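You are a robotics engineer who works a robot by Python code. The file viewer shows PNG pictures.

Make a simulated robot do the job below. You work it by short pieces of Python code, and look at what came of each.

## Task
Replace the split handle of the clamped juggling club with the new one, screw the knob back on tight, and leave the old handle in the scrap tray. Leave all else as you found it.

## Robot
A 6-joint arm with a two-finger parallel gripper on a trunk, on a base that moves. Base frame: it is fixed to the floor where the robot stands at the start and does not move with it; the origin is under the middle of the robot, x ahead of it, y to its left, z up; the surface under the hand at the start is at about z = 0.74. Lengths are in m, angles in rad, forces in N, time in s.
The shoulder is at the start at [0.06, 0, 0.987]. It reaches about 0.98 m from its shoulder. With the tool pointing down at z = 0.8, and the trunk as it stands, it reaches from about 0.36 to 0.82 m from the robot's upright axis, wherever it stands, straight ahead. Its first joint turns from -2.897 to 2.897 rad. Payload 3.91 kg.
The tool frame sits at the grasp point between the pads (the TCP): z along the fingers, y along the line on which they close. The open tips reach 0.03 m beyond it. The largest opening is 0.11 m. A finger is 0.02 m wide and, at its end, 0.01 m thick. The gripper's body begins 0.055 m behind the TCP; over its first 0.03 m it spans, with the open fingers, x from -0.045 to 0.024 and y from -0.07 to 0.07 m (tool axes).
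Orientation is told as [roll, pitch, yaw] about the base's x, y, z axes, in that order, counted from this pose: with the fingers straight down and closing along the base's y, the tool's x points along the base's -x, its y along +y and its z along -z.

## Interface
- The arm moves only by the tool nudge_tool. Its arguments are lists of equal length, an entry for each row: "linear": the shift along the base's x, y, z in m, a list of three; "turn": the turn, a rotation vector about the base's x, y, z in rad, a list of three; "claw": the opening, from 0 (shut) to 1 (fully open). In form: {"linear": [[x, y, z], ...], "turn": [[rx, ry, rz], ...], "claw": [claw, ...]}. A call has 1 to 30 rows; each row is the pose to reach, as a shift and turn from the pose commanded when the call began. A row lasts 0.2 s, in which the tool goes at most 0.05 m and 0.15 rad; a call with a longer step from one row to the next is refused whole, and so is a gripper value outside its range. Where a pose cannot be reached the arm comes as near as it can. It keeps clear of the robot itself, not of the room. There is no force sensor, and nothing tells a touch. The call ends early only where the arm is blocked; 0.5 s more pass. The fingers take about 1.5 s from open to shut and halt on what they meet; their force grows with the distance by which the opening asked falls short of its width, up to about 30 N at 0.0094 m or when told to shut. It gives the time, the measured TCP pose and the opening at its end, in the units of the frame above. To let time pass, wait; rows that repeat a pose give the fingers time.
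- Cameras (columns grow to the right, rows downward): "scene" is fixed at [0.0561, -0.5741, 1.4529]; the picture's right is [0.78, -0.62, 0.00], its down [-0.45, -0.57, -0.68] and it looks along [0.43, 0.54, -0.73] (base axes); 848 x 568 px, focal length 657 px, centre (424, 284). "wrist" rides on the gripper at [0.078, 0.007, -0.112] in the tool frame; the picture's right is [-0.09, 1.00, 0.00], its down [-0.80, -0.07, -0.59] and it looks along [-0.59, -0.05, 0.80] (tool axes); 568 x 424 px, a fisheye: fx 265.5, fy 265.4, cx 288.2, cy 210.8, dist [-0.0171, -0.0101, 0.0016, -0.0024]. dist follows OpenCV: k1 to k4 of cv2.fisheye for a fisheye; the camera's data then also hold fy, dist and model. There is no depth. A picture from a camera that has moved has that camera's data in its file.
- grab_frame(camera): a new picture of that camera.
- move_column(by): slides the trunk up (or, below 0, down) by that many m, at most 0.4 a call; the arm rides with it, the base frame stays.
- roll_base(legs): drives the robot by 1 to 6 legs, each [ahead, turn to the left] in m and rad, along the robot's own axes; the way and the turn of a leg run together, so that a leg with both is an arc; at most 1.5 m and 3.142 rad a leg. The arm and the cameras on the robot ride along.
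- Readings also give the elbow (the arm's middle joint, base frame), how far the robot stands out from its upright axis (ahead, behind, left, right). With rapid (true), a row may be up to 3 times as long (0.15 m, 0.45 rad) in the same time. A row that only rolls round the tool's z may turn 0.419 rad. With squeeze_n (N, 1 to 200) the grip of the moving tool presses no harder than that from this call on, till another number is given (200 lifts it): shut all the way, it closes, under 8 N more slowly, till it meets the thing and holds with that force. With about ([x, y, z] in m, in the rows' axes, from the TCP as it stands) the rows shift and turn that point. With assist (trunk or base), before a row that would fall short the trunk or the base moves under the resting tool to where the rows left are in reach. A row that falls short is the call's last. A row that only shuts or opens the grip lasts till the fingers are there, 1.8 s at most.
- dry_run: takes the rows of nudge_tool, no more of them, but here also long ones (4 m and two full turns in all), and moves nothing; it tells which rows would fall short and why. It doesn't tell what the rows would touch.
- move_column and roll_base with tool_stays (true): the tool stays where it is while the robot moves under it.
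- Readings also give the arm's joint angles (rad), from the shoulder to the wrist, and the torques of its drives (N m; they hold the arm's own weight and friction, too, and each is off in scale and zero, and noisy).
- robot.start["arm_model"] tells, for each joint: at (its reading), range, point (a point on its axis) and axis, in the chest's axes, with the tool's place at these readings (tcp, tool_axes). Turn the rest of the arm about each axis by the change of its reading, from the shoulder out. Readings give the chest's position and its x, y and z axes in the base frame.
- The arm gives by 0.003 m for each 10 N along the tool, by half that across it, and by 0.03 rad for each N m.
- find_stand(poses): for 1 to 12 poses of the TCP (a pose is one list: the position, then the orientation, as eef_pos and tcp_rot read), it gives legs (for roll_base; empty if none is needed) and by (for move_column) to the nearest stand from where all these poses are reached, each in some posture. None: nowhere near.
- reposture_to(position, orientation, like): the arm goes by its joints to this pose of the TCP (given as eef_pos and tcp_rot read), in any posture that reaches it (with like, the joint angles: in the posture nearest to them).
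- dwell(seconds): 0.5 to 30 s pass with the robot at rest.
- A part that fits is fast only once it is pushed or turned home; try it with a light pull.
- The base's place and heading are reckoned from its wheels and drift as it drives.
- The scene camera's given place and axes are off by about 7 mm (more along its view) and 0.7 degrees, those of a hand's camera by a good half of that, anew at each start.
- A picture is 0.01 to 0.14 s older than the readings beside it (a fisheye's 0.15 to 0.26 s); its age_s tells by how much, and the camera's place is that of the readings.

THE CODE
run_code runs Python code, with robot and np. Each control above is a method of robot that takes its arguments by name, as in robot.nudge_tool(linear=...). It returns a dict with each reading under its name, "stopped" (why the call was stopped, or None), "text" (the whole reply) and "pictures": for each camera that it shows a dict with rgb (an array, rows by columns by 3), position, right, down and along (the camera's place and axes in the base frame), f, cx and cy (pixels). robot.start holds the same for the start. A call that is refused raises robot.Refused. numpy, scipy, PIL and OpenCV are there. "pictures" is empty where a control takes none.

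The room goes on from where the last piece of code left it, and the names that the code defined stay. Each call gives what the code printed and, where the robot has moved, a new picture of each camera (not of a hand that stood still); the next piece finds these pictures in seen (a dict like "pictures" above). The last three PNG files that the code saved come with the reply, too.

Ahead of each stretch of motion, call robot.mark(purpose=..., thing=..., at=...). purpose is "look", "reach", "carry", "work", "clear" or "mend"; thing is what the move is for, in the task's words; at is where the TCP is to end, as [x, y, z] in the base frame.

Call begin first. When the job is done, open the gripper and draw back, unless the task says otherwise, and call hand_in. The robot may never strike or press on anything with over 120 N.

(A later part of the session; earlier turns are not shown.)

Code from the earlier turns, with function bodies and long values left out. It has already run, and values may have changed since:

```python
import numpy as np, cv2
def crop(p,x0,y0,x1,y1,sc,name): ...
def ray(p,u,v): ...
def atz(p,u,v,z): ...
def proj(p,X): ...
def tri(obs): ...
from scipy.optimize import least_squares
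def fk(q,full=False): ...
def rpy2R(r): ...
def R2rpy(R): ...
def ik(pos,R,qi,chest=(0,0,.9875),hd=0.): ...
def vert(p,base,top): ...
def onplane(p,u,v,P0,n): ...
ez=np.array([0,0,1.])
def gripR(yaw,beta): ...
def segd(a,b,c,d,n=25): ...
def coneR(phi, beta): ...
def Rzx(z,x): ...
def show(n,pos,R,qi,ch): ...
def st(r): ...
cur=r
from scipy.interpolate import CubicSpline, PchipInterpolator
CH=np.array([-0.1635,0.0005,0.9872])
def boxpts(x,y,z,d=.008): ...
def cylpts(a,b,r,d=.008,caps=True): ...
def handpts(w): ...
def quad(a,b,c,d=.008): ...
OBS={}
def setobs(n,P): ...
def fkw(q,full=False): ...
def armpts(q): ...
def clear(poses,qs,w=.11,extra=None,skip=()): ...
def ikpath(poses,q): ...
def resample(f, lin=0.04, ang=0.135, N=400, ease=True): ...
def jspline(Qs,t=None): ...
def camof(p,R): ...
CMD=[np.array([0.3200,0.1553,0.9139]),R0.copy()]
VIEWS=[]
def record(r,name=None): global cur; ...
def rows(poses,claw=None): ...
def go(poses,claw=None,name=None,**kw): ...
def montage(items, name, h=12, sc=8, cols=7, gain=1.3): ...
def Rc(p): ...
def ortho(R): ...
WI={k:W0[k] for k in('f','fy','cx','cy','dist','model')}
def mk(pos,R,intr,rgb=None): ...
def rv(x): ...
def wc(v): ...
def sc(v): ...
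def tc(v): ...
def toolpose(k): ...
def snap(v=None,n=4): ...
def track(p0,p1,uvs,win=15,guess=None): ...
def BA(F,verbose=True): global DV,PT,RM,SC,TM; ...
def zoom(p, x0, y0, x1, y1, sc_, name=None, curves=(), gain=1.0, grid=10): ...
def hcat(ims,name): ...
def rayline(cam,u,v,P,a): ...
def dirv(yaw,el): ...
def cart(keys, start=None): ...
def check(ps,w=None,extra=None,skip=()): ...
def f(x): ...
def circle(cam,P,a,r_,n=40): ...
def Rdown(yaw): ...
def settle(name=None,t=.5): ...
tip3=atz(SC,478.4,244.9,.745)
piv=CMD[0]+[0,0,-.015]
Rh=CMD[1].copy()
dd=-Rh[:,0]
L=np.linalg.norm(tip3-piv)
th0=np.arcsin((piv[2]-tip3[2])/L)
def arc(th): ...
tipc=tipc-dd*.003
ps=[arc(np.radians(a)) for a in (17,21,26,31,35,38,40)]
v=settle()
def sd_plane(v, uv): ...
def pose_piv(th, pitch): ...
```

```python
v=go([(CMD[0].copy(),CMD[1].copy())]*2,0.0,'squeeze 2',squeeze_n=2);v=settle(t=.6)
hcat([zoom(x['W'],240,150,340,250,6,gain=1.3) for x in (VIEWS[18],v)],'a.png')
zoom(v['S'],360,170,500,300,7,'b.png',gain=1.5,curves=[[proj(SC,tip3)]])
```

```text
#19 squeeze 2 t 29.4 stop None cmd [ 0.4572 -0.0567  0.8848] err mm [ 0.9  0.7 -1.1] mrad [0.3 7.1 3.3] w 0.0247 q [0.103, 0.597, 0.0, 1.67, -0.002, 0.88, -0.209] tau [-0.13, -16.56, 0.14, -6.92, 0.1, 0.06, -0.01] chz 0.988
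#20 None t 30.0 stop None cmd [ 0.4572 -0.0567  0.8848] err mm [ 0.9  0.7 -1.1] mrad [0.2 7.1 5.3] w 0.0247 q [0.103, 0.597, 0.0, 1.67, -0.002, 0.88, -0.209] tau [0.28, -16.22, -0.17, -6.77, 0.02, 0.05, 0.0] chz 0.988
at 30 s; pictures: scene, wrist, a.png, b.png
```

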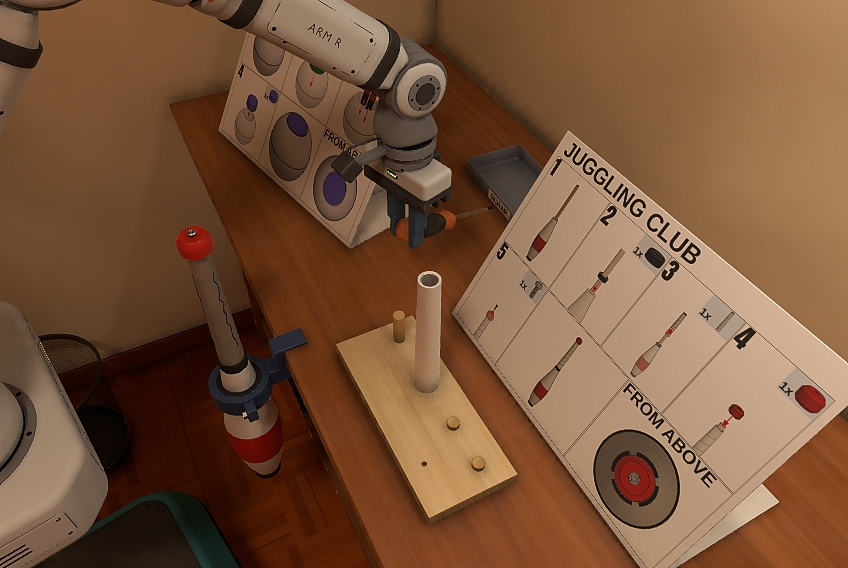

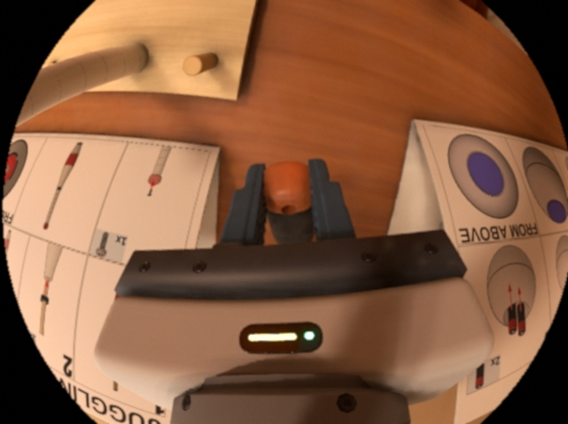

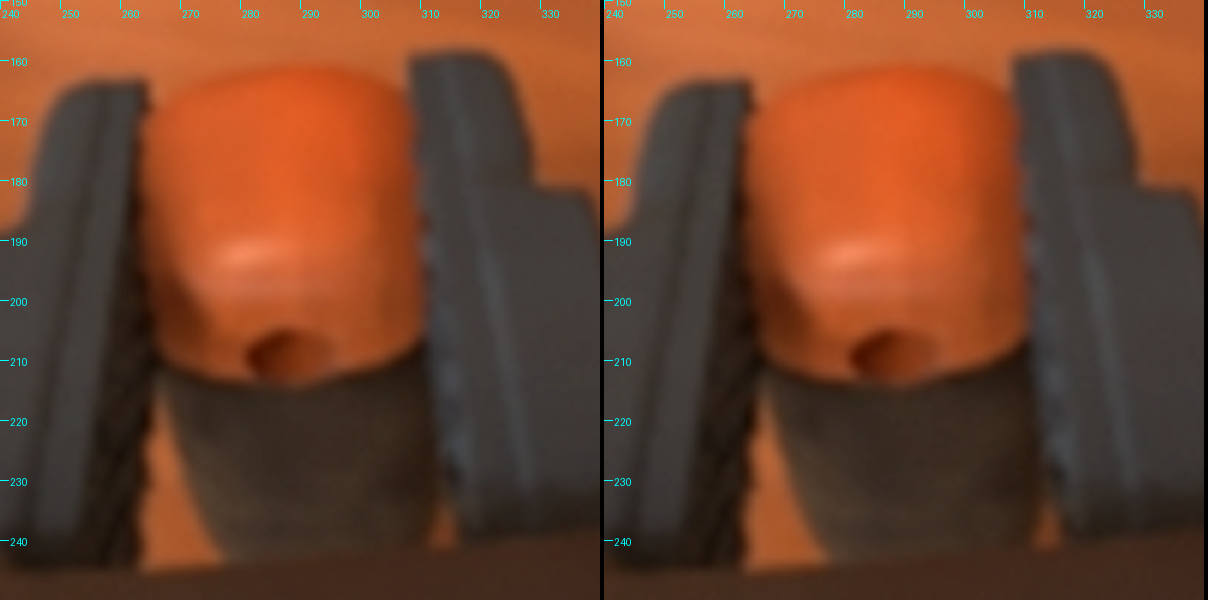

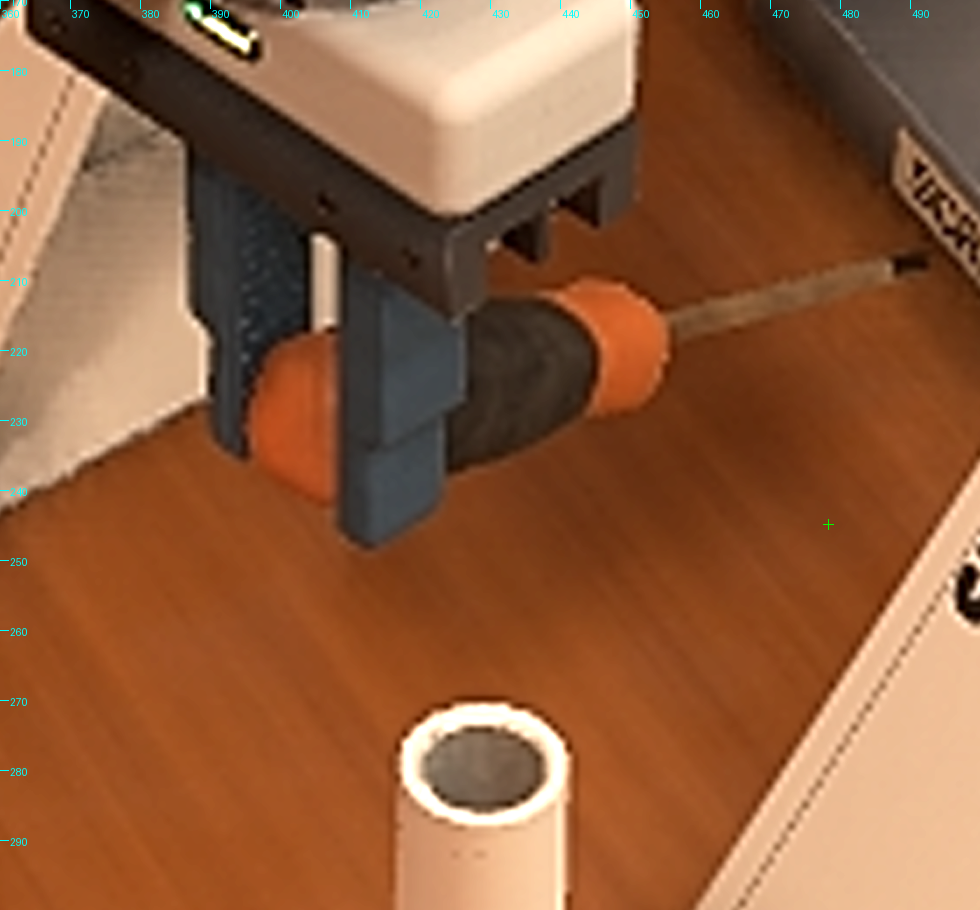

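```python
Rh=Rdown(0.);pl=np.array([.4595,0.,.7725])
ps=resample(cart([(pl+[.011,0,.06],Rh)]),lin=.025,ang=.05)+[(pl+[.006,0,.036],Rh),(pl+[.002,0,.018],Rh),(pl+[.0005,0,.006],Rh),(pl,Rh)]
Q=check(ps,.025,skip=('sd',))
robot.mark(purpose='mend',thing='screwdriver',at=pl.tolist())
v=go(ps,0.0,'laid',squeeze_n=3)
p3=pl+[.0215,0,0]
robot.mark(purpose='mend',thing='screwdriver',at=p3.tolist())
v=go([(pl,Rh),(pl+[.006,0,0],Rh),(pl+[.016,0,0],Rh),(p3,Rh)],[.42]*4,'slid');snap(n=1)
v=go([(p3,Rh)],[0.],'grip ball',squeeze_n=8);v=settle()
hcat([zoom(x['W'],230,120,350,250,5,gain=1.3) for x in (VIEWS[-3],v)],'a.png')
zoom(v['S'],350,190,500,300,7,'b.png',gain=1.5)
```

```text
rows 9 ikerr 0.0 qmin [ 0.    0.61  0.    1.66 -0.    0.66 -0.18] qmax [ 0.09  0.77  0.    1.71 -0.    0.86 -0.  ] maxstep [0.03 0.03 0.   0.03 0.   0.05 0.05]
{('hand', 'board'): (0.081, 7), ('hand', 'cardA'): (0.088, 0), ('hand', 'cardB'): (0.026, 8), ('hand', 'table'): (0.002, 8), ('arm', 'cardB'): (0.066, 8)}
#21 laid t 32.2 stop None cmd [0.4595 0.     0.7725] err mm [-1.  -0.6 -0.3] mrad [ 0. -3.  4.] w 0.0247 q [0.003, 0.771, 0.0, 1.714, 0.003, 0.656, -0.009] tau [-0.46, -16.58, 0.27, -5.19, 0.05, -0.24, 0.03] chz 0.9881
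#22 slid t 34.1 stop None cmd [0.481  0.     0.7725] err mm [ 0.3 -1.1 -0.9] mrad [ 0. -1.  4.] w 0.0467 q [0.003, 0.81, 0.0, 1.63, 0.003, 0.702, -0.009] tau [-0.47, -18.09, 0.2, -5.71, 0.08, 0.13, 0.06] chz 0.988
#23 grip ball t 35.5 stop None cmd [0.481  0.     0.7725] err mm [ 0.8 -0.8  0.4] mrad [1. 2. 2.] w 0.0334 q [0.003, 0.81, 0.0, 1.627, 0.003, 0.705, -0.009] tau [0.04, -18.16, 0.2, -5.49, 0.08, 0.1, -0.03] chz 0.988
#24 None t 36.0 stop None cmd [0.481  0.     0.7725] err mm [ 0.8 -0.9  0.5] mrad [1. 2. 2.] w 0.0334 q [0.003, 0.81, 0.0, 1.627, 0.003, 0.707, -0.009] tau [-0.25, -17.79, 0.34, -5.42, 0.04, 0.02, 0.02] chz 0.988
at 36 s; pictures: scene, wrist, a.png, b.png
```

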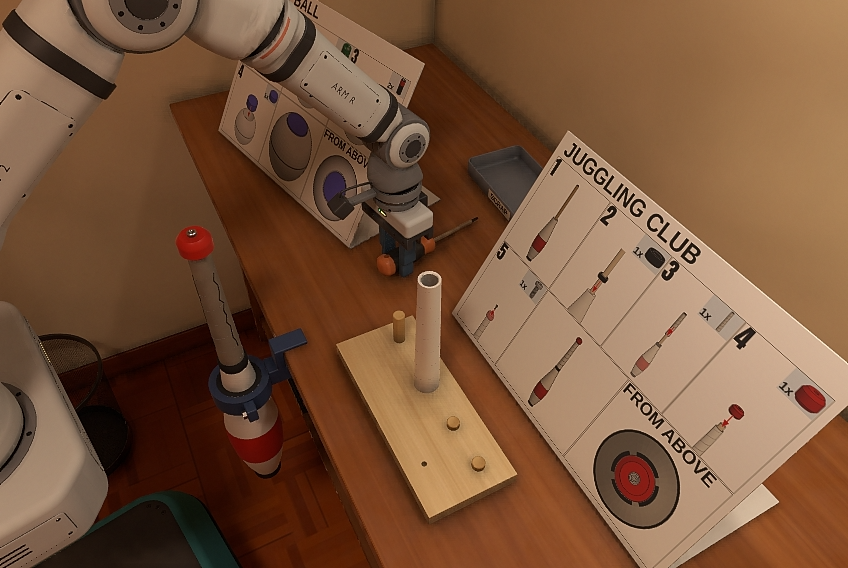

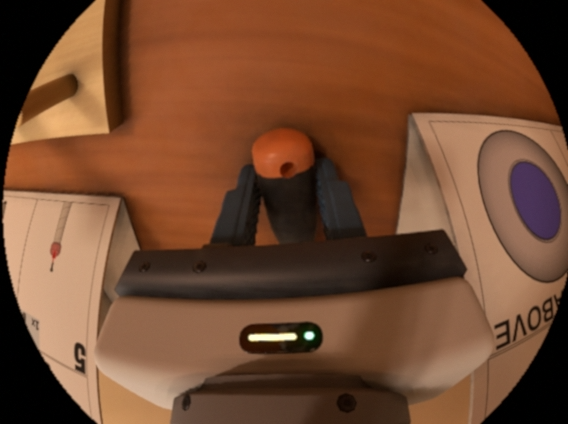

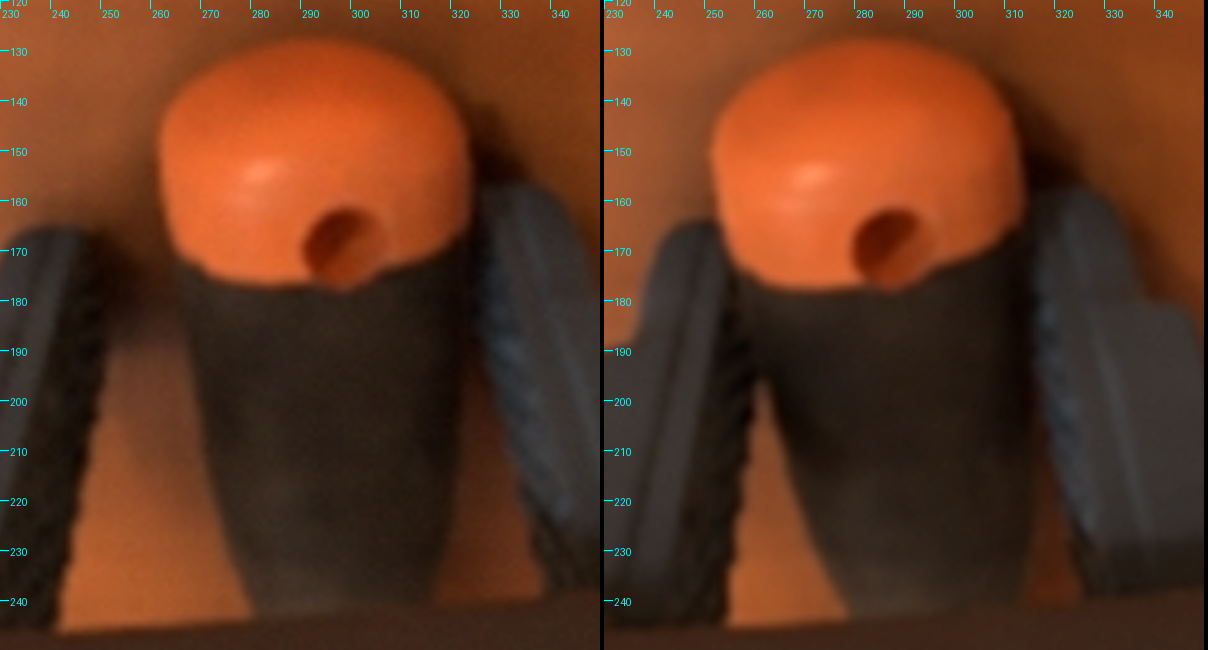

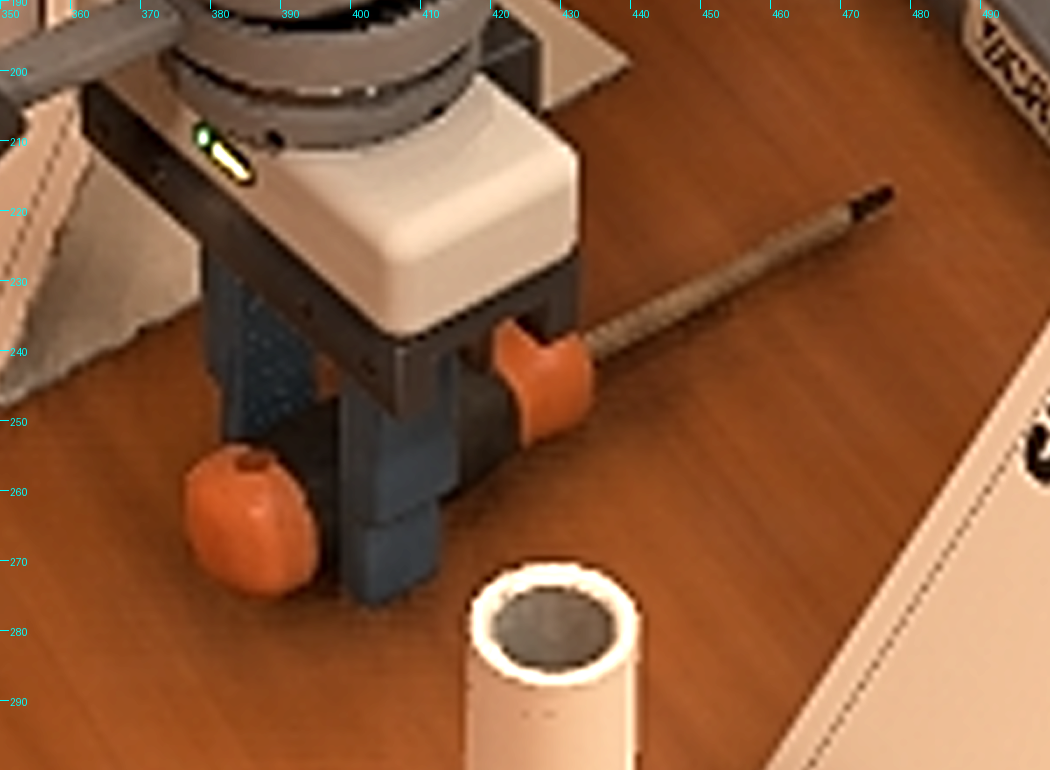

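```python
tip3=atz(SC,477.5,216.8,.745);piv=CMD[0]+[0,0,-.0165];print(tip3,np.linalg.norm(tip3-piv))
dd=-Rh[:,0];L=np.linalg.norm(tip3-piv);th0=np.arcsin((piv[2]-tip3[2])/L);tipc=piv+L*(np.cos(th0)*dd-np.sin(th0)*ez)
def arc(th): return (tipc+L*(-np.cos(th)*dd+np.sin(th)*ez)+[0,0,.0165],Rh)
robot.mark(purpose='mend',thing='screwdriver',at=arc(np.radians(28))[0].tolist())
ps=[arc(np.radians(a)) for a in (4.5,7,11,16,21,25,28)]
v=go(ps,0.0,'arc28',squeeze_n=2.5);v=settle()
hcat([zoom(x['W'],230,120,350,250,5,gain=1.3) for x in (VIEWS[24],v)],'a.png')
zoom(v['S'],360,160,510,280,7,'b.png',gain=1.5,curves=[[proj(SC,tip3)]])
```

```text
[0.6523 0.0078 0.745 ] 0.17179416861608904
#25 arc28 t 38.0 stop None cmd [0.5008 0.     0.8422] err mm [-2.1  0.1 -0.3] mrad [1. 2. 4.] w 0.0315 q [0.002, 0.737, 0.0, 1.539, 0.002, 0.867, -0.005] tau [0.28, -17.72, 0.32, -5.85, 0.06, 0.09, -0.07] chz 0.988
#26 None t 38.5 stop None cmd [0.5008 0.     0.8422] err mm [-1.8 -0.   0.2] mrad [1. 3. 4.] w 0.032 q [0.002, 0.737, 0.0, 1.536, 0.003, 0.871, -0.007] tau [-0.42, -17.49, 0.15, -6.61, 0.01, 0.0, -0.02] chz 0.988
at 39 s; pictures: scene, wrist, a.png, b.png
```

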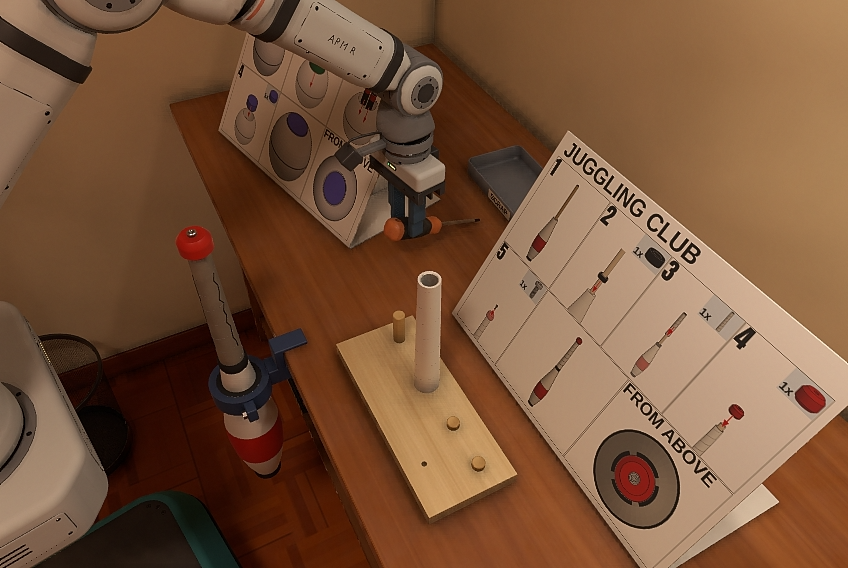

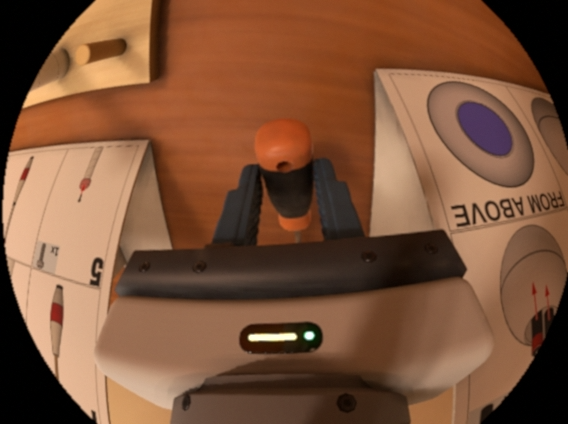

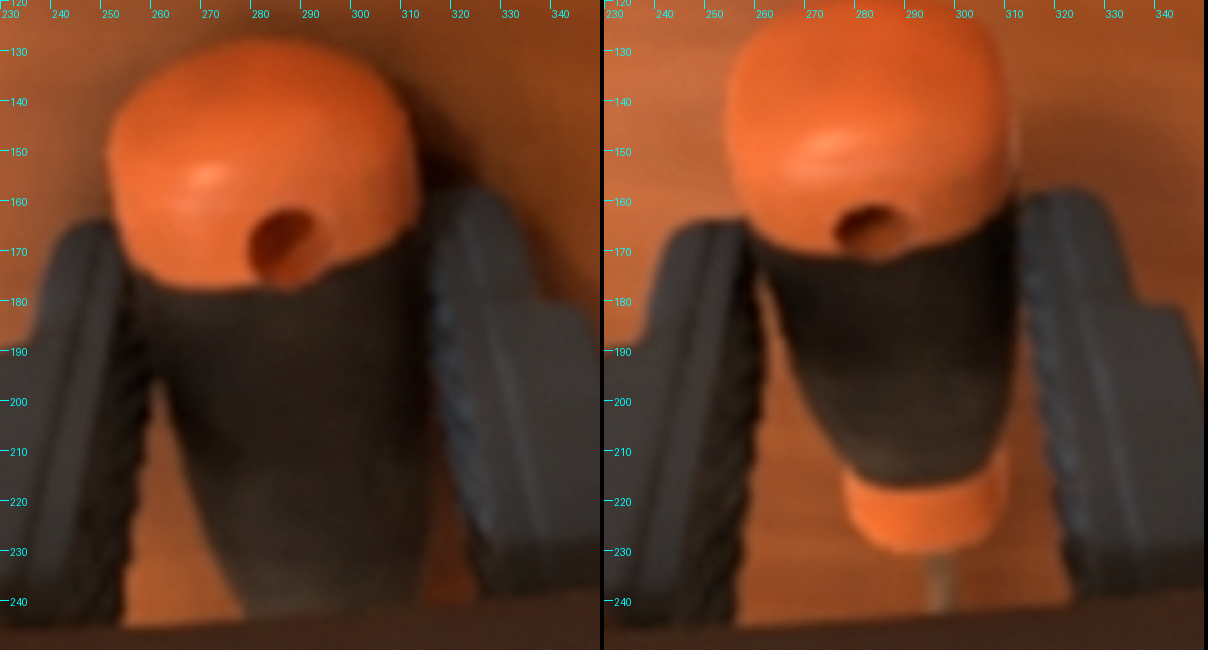

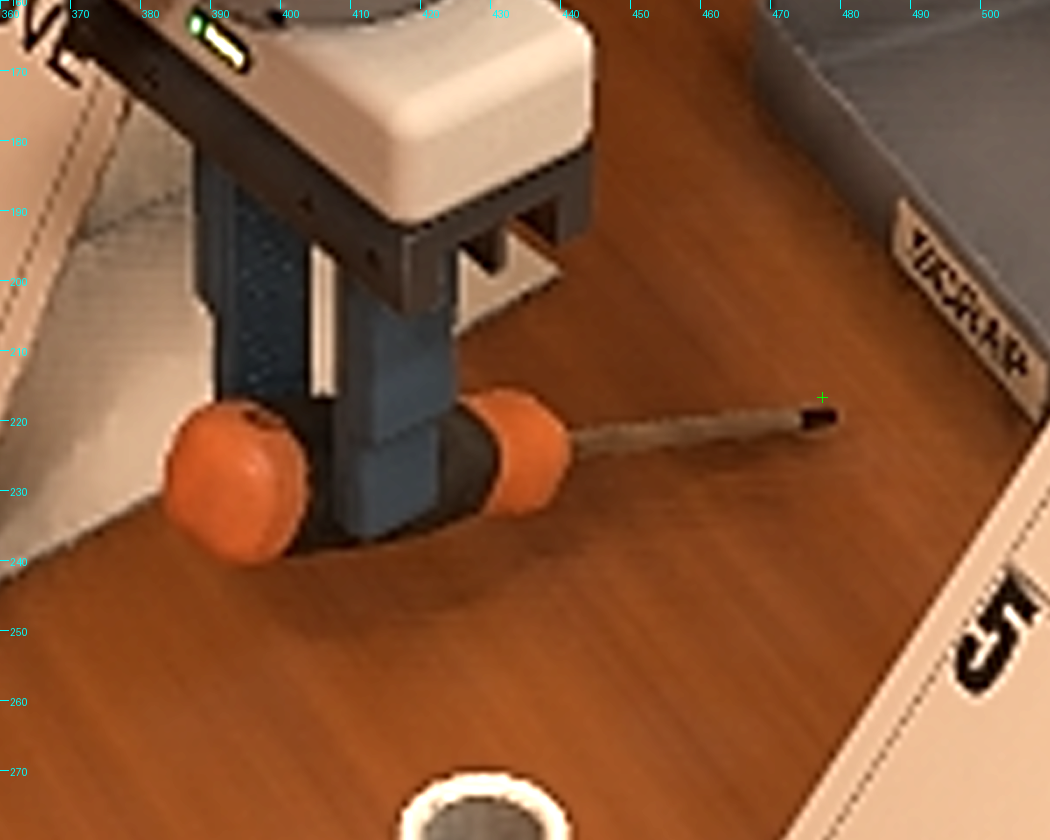

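```python
def sdcurves(cam,tip,a,st_=((.1,.011),(.11,.0135),(.121,.0128),(.187,.016),(.195,.017))):
    return [circle(cam,tip-a*t,a,r_) for t,r_ in st_]+[[proj(cam,tip)],[proj(cam,tip-a*.205)]]
v=VIEWS[26];p,R=v['read'];cw=wc(v)
X,t=sd_plane(v,(479.6,219.2));print(X,t)
def f(x):
    a=R@np.array([-np.sin(x[3]),0,np.cos(x[3])]);P=p+R@x[:3]
    o=[(proj(SC,P)-[479.6,219.2])*.0013,[x[1]*.3]]
    o.append([(rayline(SC,*p1,P,a)[0]+rayline(SC,*p2,P,a)[0])/2 for p1,p2 in (((360+243/7,160+399/7),(360+250/7,160+563/7)),((360+500/7,160+389/7),(360+508/7,160+517/7)))])
    o.append([rayline(SC,360+580/7,160+438/7,P,a)[0]])
    return np.concatenate(o)
r=least_squares(f,np.r_[t,1.1],x_scale=.001);print(r.x[:3],np.degrees(r.x[3]),r.fun*1000)
at=np.array([-np.sin(r.x[3]),0,np.cos(r.x[3])]);tt=r.x[:3]
for x in (-.01,0,.01):k=(tt[0]-x)/at[0];print('x',x,'t',k,'z',(tt-at*k)[2])
hcat([zoom(v['W'],230,100,350,250,6,gain=1.5,curves=sdcurves(tc(v),tt,at)),zoom(v['S'],370,190,490,260,7,gain=1.5,curves=sdcurves(SC,p+R@tt,R@at))],'a.png')
```

```text
[0.6505 0.0007 0.7456] [-0.1518  0.      0.0964]
[-0.1517 -0.      0.0957] 67.4335526060308 [-0.0404 -0.3511 -0.006   0.1269  0.4819 -0.889 ]
x -0.01 t 0.15342062723834904 z 0.036823378388044684
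x 0 t 0.16424975855732685 z 0.03266764919527164
x 0.01 t 0.17507888987630466 z 0.02851192000249861
at 39 s; pictures: a.png
```

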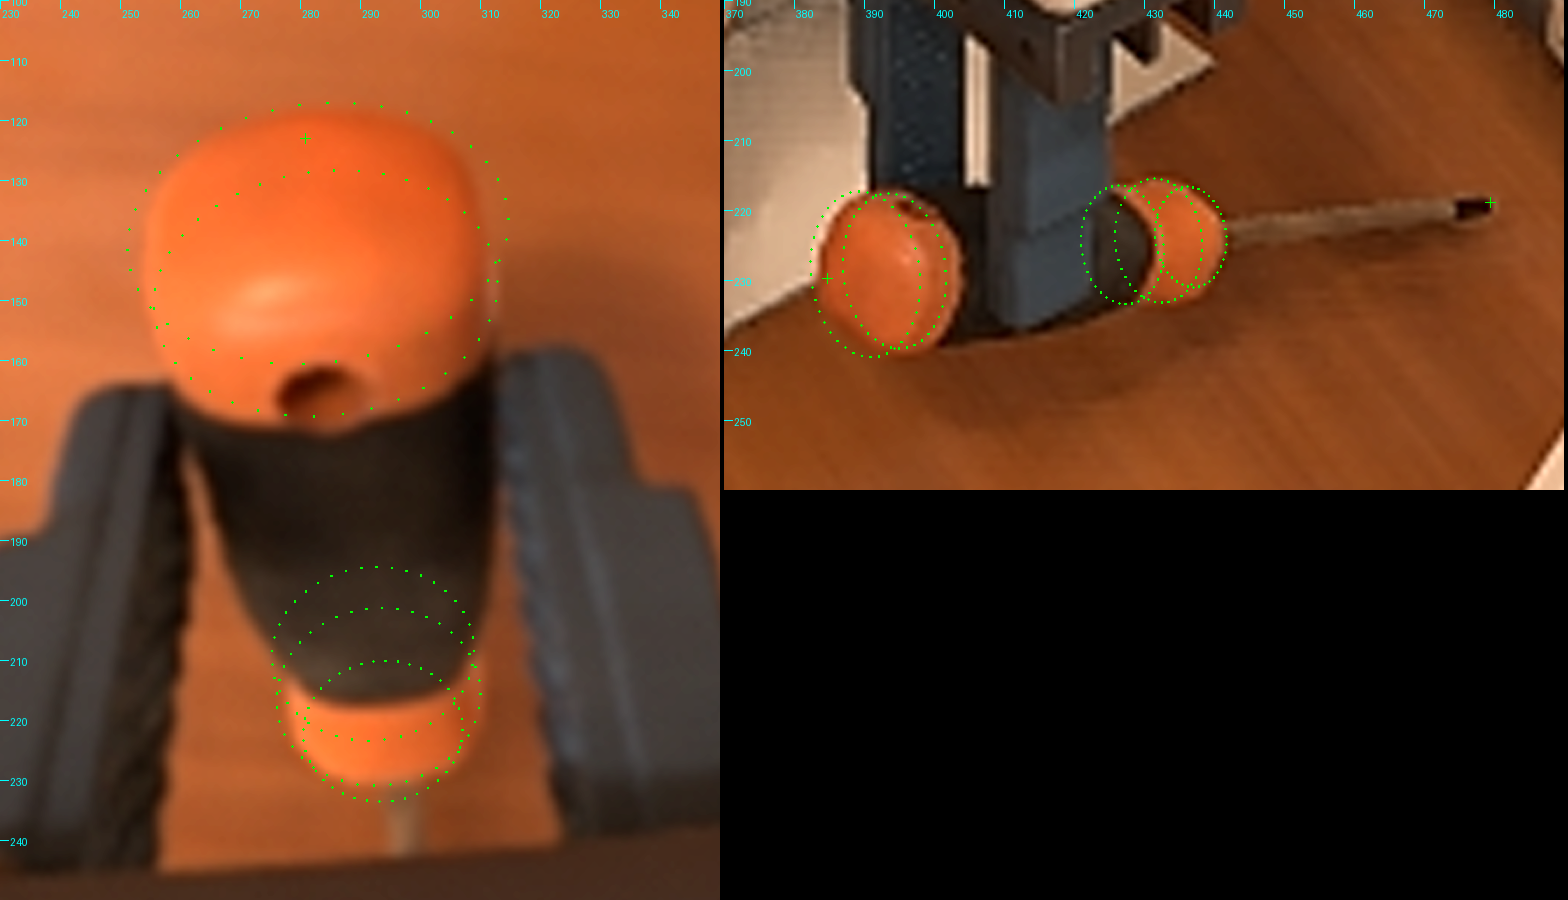

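```python
T=np.array([.6505,0,.745])
def arc(th): return (T+.175*np.array([-np.cos(th),0,np.sin(th)])+[.01,0,.0285],Rh)
print(arc(np.radians(23))[0],CMD[0])
ps=[arc(np.radians(a)) for a in (20,15,10,6,3.7)]+[(np.array([.486,0,.778]),Rh),(np.array([.486,0,.7725]),Rh)]
robot.mark(purpose='mend',thing='screwdriver',at=ps[-1][0].tolist())
v=go(ps,0.0,'lowered');v=go([ps[-1]],0.0,'firm',squeeze_n=10);v=settle()
hcat([zoom(x['W'],230,120,350,250,5,gain=1.3) for x in (VIEWS[24],v)],'a.png')
zoom(v['S'],350,190,500,300,7,'b.png',gain=1.5)
# where did it swivel in the butt grip?
def butt_model(x0):
    out=[]
    for th in (np.radians(4),np.radians(20)):
        Ry=np.array([[np.cos(th-.07),np.sin(th-.07)],[-np.sin(th-.07),np.cos(th-.07)]])
        def P(x,z):
            d=Ry@np.array([x-x0,z-.015]);return np.array([x0+d[0],0,.015+d[1]])
        cam=mk(TM,RM,WI);out.append((proj(cam,P(.0005,-.0005))[1],min(proj(cam,P(.0035+.012*np.cos(a),.015+.0155*np.sin(a)))[1] for a in np.linspace(0,1.5,30))))
    return np.array(out[1])-out[0]
for x0 in (-.005,0,.003,.006,.01):print(x0,butt_model(x0))
```

```text
[0.4994 0.     0.8419] [0.5008 0.     0.8422]
#27 lowered t 40.3 stop None cmd [0.486  0.     0.7725] err mm [ 0.3 -0.4 -0.5] mrad [1. 2. 4.] w 0.032 q [0.003, 0.82, 0.0, 1.607, 0.003, 0.716, -0.009] tau [-1.09, -16.45, -0.12, -4.38, 0.03, 0.01, 0.1] chz 0.988
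#28 firm t 40.8 stop None cmd [0.486  0.     0.7725] err mm [ 0.3 -0.4 -0.5] mrad [1. 2. 4.] w 0.0318 q [0.003, 0.82, 0.0, 1.607, 0.002, 0.716, -0.009] tau [-0.03, -17.18, 0.43, -5.55, 0.1, 0.14, 0.02] chz 0.9879
#29 None t 41.3 stop None cmd [0.486  0.     0.7725] err mm [ 0.3 -0.4 -0.5] mrad [1. 2. 4.] w 0.0318 q [0.003, 0.82, 0.0, 1.607, 0.002, 0.717, -0.009] tau [-0.33, -16.99, 0.06, -4.99, 0.04, -0.01, 0.07] chz 0.988
-0.005 [7.9983 0.6844]
0 [ 6.1444 -0.6723]
0.003 [ 5.0446 -1.4798]
0.006 [ 3.9543 -2.2801]
0.01 [ 2.5148 -3.3356]
at 41 s; pictures: scene, wrist, a.png, b.png
```

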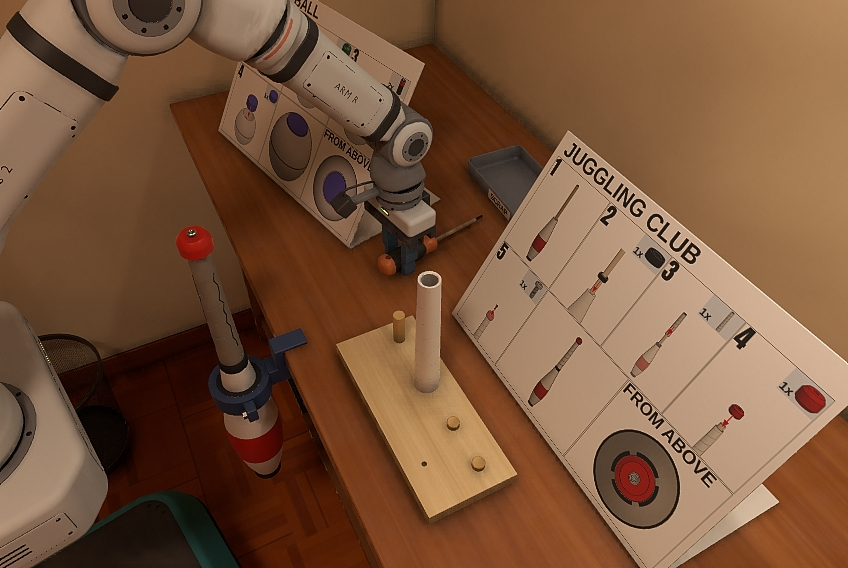

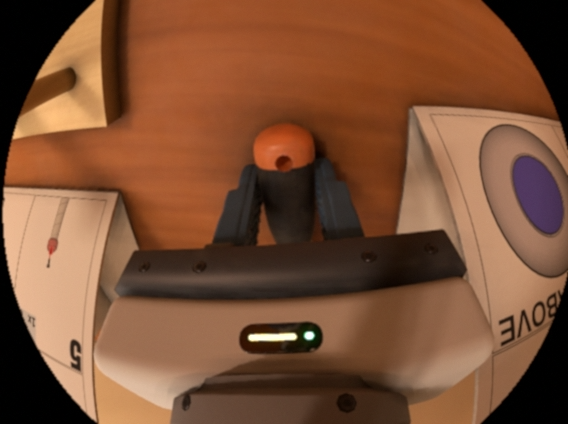

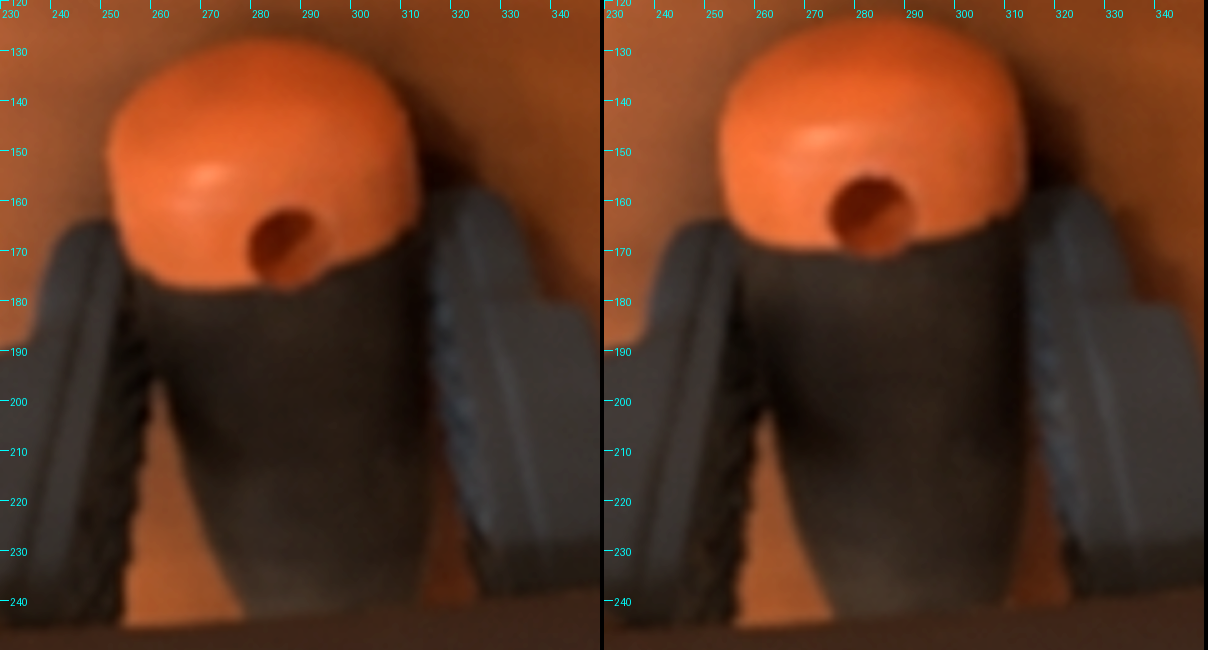

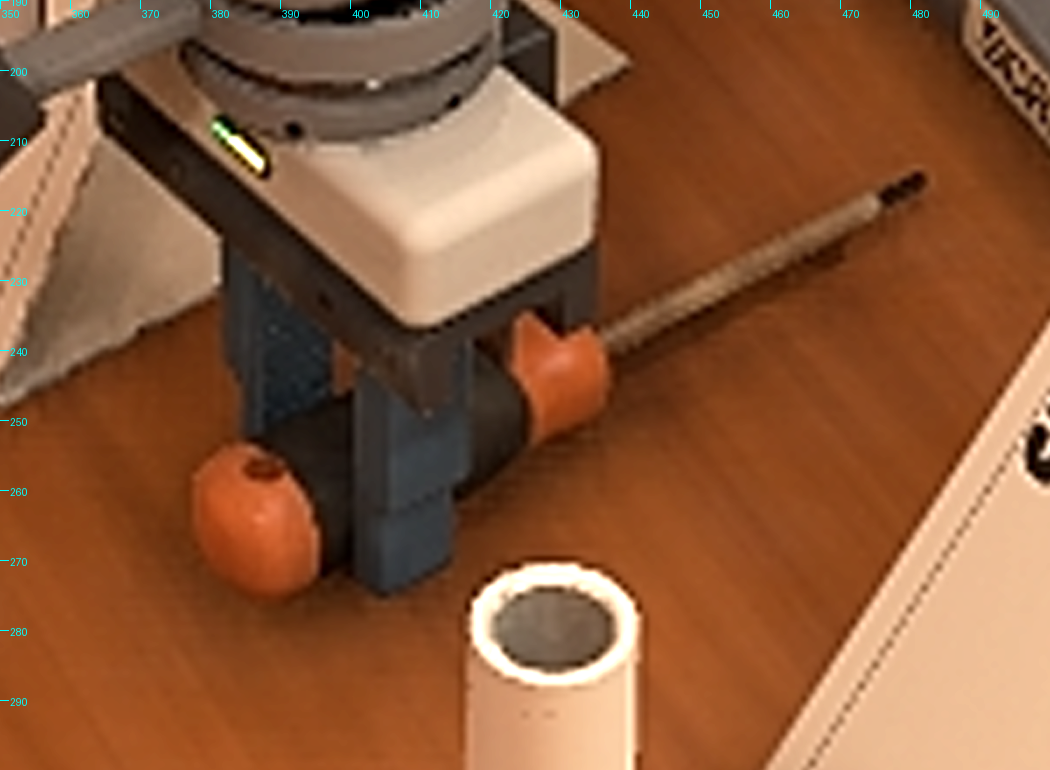

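```python
X,t=sd_plane(VIEWS[29],(482.2,215.0));print(X,t)
robot.mark(purpose='carry',thing='screwdriver',at=[.48,0,.81])
p0=CMD[0].copy()
v=go([(p0,Rh),(p0+[0,0,.004],Rh),(p0+[-.002,0,.016],Rh),(p0+[-.006,0,.035],Rh)],0.0,'lift flats',squeeze_n=200);v=settle()
hcat([zoom(x['W'],230,120,350,250,5,gain=1.3) for x in (VIEWS[29],v)],'a.png')
zoom(v['S'],350,170,510,280,7,'b.png',gain=1.5,curves=[[proj(SC,v['read'][0]+v['read'][1]@t)]])
```

```text
[0.6552 0.0003 0.7524] [-0.1689  0.      0.0192]
#30 lift flats t 42.7 stop None cmd [0.48   0.     0.8075] err mm [-0.9 -0.7  0.3] mrad [4. 6. 3.] w 0.0314 q [0.003, 0.749, 0.0, 1.628, 0.002, 0.768, -0.007] tau [-0.17, -17.21, 0.35, -6.65, 0.13, 0.03, -0.02] chz 0.988
#31 None t 43.2 stop None cmd [0.48   0.     0.8075] err mm [-0.9 -0.2  0.1] mrad [4. 4. 3.] w 0.0314 q [0.002, 0.749, 0.0, 1.628, 0.002, 0.768, -0.007] tau [-0.62, -17.5, -0.1, -5.9, 0.08, -0.02, 0.03] chz 0.988
at 43 s; pictures: scene, wrist, a.png, b.png
```

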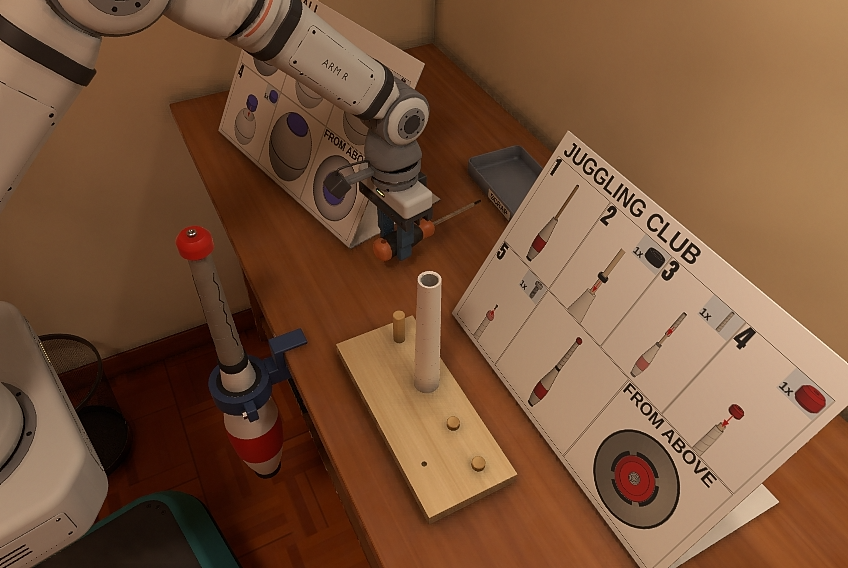

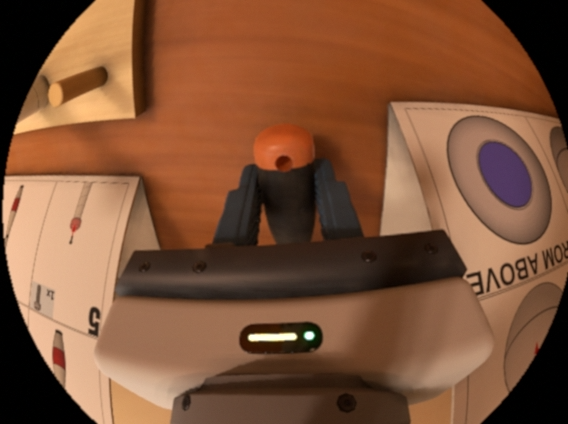

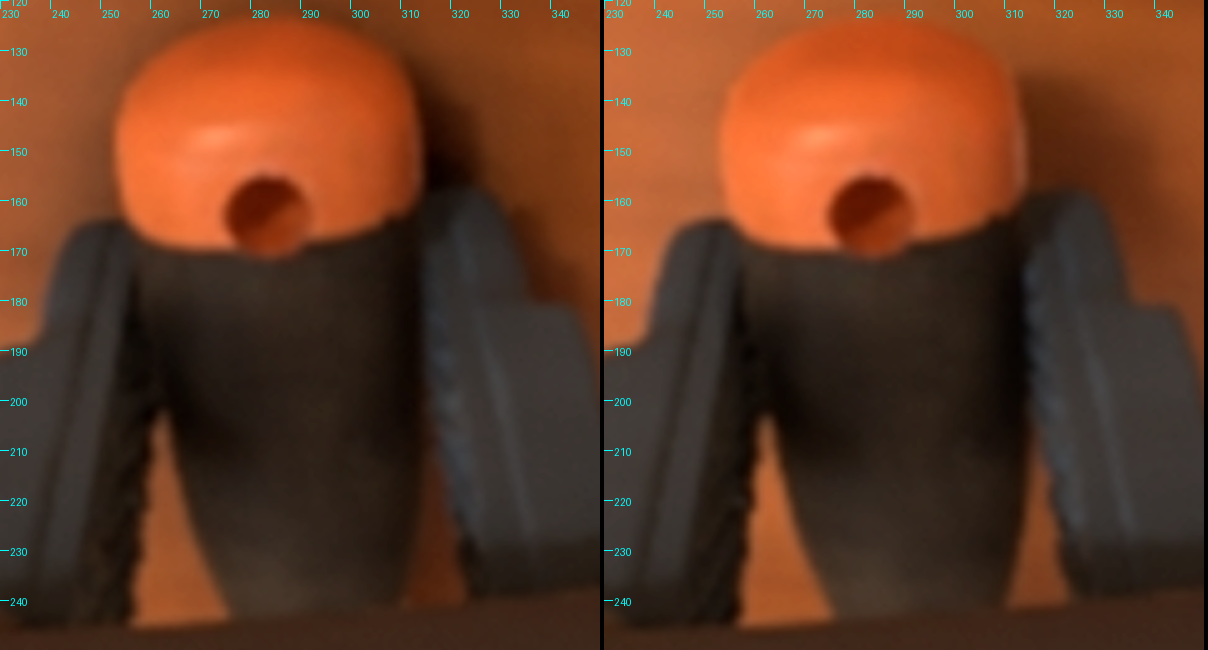

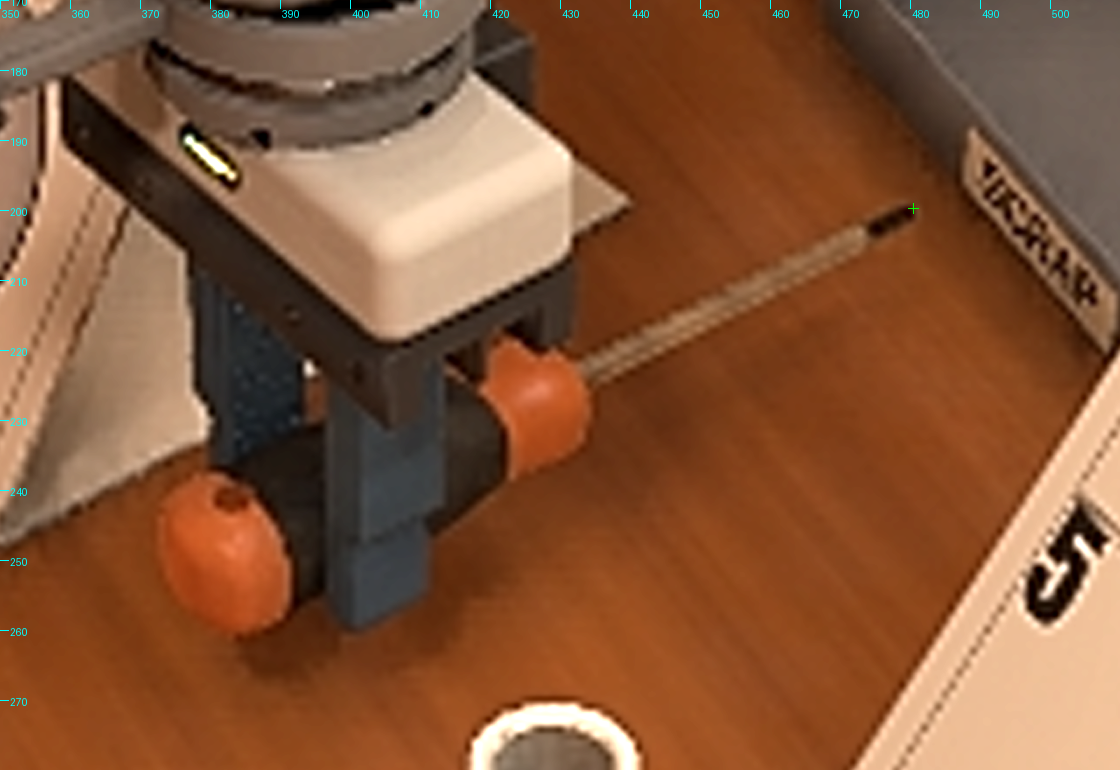

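```python
del OBS['sd']
setobs('table',quad([.155,-.55,.739],[.394,.645,.739],[.73,-.67,.739],.006))
setobs('tray',np.vstack([quad([.715,.115,.764],[.672,-.12,.764],[.81,.097,.764]),quad([.715,.115,.74],[.672,-.12,.74],[.715,.115,.764])]))
def sdpts(tip,a): return np.vstack([cylpts(tip-a*.205,tip-a*.1,.017,.006),cylpts(tip-a*.1,tip,.003,.005)])
TIP=np.array([-.1685,0,.0192]);PIV=np.array([0,0,.017]);AX=(TIP-PIV)/np.linalg.norm(TIP-PIV);LL=np.linalg.norm(TIP-PIV)
ph0=np.arctan2(-AX[0],AX[2]);print(np.degrees(ph0),LL)
def standR(ph,az=-np.pi/2):
    # hand leaning by ph from straight down toward azimuth az, with its x side up
    h=np.array([np.cos(az),np.sin(az),0]);return Rzx(np.sin(ph)*h-np.cos(ph)*ez,np.cos(ph)*h+np.sin(ph)*ez)
spot=np.array([.36,.02,.739])
def standpose(ph,dz=0.,az=-np.pi/2):
    R=standR(ph,az);return spot+[0,0,LL+dz]-R@PIV,R
print(standR(ph0)@AX)
pA,RA=standpose(ph0,.012)
qa,_=ik(CMD[0],CMD[1],cur['joint angles'],CH);qb,e=ik(pA,RA,[-.4,.7,0,2,-1.2,1.5,0],CH);print(qb,e)
cs=jspline([qa,qb]);pp=CubicSpline([0,.3,.65,1],[CMD[0],[.445,.005,.895],[.395,.02,.945],pA],bc_type='natural')
ps=resample(lambda t:(pp(t),fkw(cs(t))[1]),ang=.14,lin=.035);Q=check(ps,.032,sdpts(TIP,AX));print(np.array([p+R@TIP for p,R in ps]).T.round(3))
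pv=[standpose(ph,-.0025-.003*(ph0-ph)) for ph in np.linspace(ph0,0,14)];Q2,E=ikpath(pv,qb);print(Q2.round(2),E.max(),clear(pv,Q2,.032))
```

```text
89.25196704404009 0.16851436140578643
[-0.  0. -1.]
[-0.4803  0.8192  0.      1.8416 -1.1325  1.7745 -0.4324] 1.1435812189839563e-10
rows 17 ikerr 0.0 qmin [-0.48  0.7   0.    1.48 -1.13  0.83 -0.48] qmax [-0.01  0.82  0.    1.84 -0.03  1.77 -0.02] maxstep [0.04 0.03 0.   0.05 0.08 0.12 0.05]
{('hand', 'board'): (0.089, 0), ('hand', 'cardA'): (0.099, 0), ('hand', 'cardB'): (0.001, 8), ('hand', 'table'): (0.012, 16), ('hand', 'tray'): (0.056, 0), ('arm', 'cardB'): (0.066, 0)}
[[0.644 0.634 0.621 0.606 0.588 0.568 0.546 0.523 0.499 0.475 0.452 0.43  0.411 0.393 0.378 0.365 0.36 ]
 [0.008 0.024 0.038 0.05  0.061 0.07  0.076 0.08  0.082 0.081 0.078 0.072 0.064 0.053 0.041 0.027 0.02 ]
 [0.791 0.796 0.8   0.804 0.806 0.808 0.808 0.807 0.804 0.801 0.795 0.788 0.78  0.771 0.762 0.754 0.751]]
[[-0.48  0.85  0.    1.83 -1.13  1.76 -0.41]
 [-0.48  0.79  0.    1.85 -1.09  1.67 -0.44]
 [-0.47  0.74  0.    1.86 -1.04  1.58 -0.48]
 [-0.45  0.68  0.    1.88 -1.    1.49 -0.52]
 [-0.43  0.63  0.    1.89 -0.95  1.4  -0.56]
 [-0.41  0.58  0.    1.91 -0.89  1.31 -0.62]
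 [-0.38  0.53  0.    1.92 -0.83  1.22 -0.68]
 [-0.34  0.49  0.    1.94 -0.75  1.14 -0.75]
 [-0.3   0.45  0.    1.95 -0.67  1.06 -0.84]
 [-0.26  0.41  0.    1.96 -0.57  0.98 -0.94]
 [-0.21  0.39  0.    1.97 -0.45  0.91 -1.06]
 [-0.15  0.36  0.    1.98 -0.31  0.86 -1.2 ]
 [-0.1   0.35  0.    1.99 -0.16  0.82 -1.36]
 [-0.04  0.34  0.    1.99 -0.    0.81 -1.53]] 4.652959086406638e-08 {('hand', 'cardB'): (0.096, 0), ('arm', 'cardB'): (0.084, 0), ('hand', 'club'): (0.089, 13)}
at 43 s; pictures: none, as the robot has not moved
```

```python
tp=CubicSpline([0,.5,1],[CMD[0]+CMD[1]@TIP,[.51,-.005,.80],pA+RA@TIP],bc_type='natural')
def fpath(t):
    R=fkw(cs(t))[1];return tp(t)-R@TIP,R
ps=resample(fpath,ang=.14,lin=.035);Q=check(ps,.032,sdpts(TIP,AX));print(np.array([p for p,R in ps]).T.round(3))
cl=clear(ps,Q,.032,sdpts(TIP,AX));assert min(d for k,(d,i) in cl.items() if k[1]!='table')>.02
d=robot.dry_run(**rows(ps,0.));print(d['text']);assert 'every row' in d['text']
robot.mark(purpose='carry',thing='screwdriver',at=pA.tolist())
v=go(ps,0.0,'upright');v=settle()
p,R=v['read'];zoom(v['S'],270,130,400,330,5,'a.png',gain=1.5,curves=sdcurves(SC,p+R@TIP,R@AX)+[[proj(SC,spot)]])
```

```text
rows 17 ikerr 0.0 qmin [-0.48  0.69  0.    1.53 -1.13  0.82 -0.53] qmax [ 0.02  0.82  0.    1.84 -0.03  1.77 -0.03] maxstep [0.06 0.03 0.   0.05 0.08 0.1  0.06]
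{('hand', 'board'): (0.059, 3), ('hand', 'cardA'): (0.083, 4), ('hand', 'cardB'): (0.036, 0), ('hand', 'table'): (0.012, 16), ('hand', 'tray'): (0.057, 0), ('arm', 'cardB'): (0.07, 11), ('hand', 'new'): (0.077, 7)}
[[ 0.473  0.461  0.452  0.444  0.438  0.433  0.43   0.427  0.424  0.42   0.416  0.411  0.403  0.394  0.383  0.368  0.36 ]
 [-0.009 -0.025 -0.039 -0.052 -0.062 -0.07  -0.075 -0.076 -0.074 -0.069 -0.06  -0.048 -0.033 -0.015  0.005  0.026  0.037]
 [ 0.815  0.832  0.848  0.864  0.88   0.895  0.908  0.92   0.93   0.937  0.941  0.943  0.943  0.939  0.933  0.925  0.92 ]]
every row is in reach
#32 upright t 47.1 stop None cmd [0.36   0.037  0.9197] err mm [0.6 0.6 1.1] mrad [1.6 1.7 1.2] w 0.0314 q [-0.482, 0.815, 0.0, 1.847, -1.131, 1.773, -0.433] tau [-0.43, -16.06, -0.13, -3.59, -0.37, 0.9, -0.02] chz 0.988
#33 None t 47.6 stop None cmd [0.36   0.037  0.9197] err mm [0.7 0.2 0.9] mrad [ 2.7  1.7 -1.8] w 0.0314 q [-0.482, 0.815, 0.0, 1.847, -1.131, 1.773, -0.433] tau [-0.44, -16.18, -0.13, -3.95, -0.39, 0.96, 0.09] chz 0.988
at 48 s; pictures: scene, wrist, a.png
```

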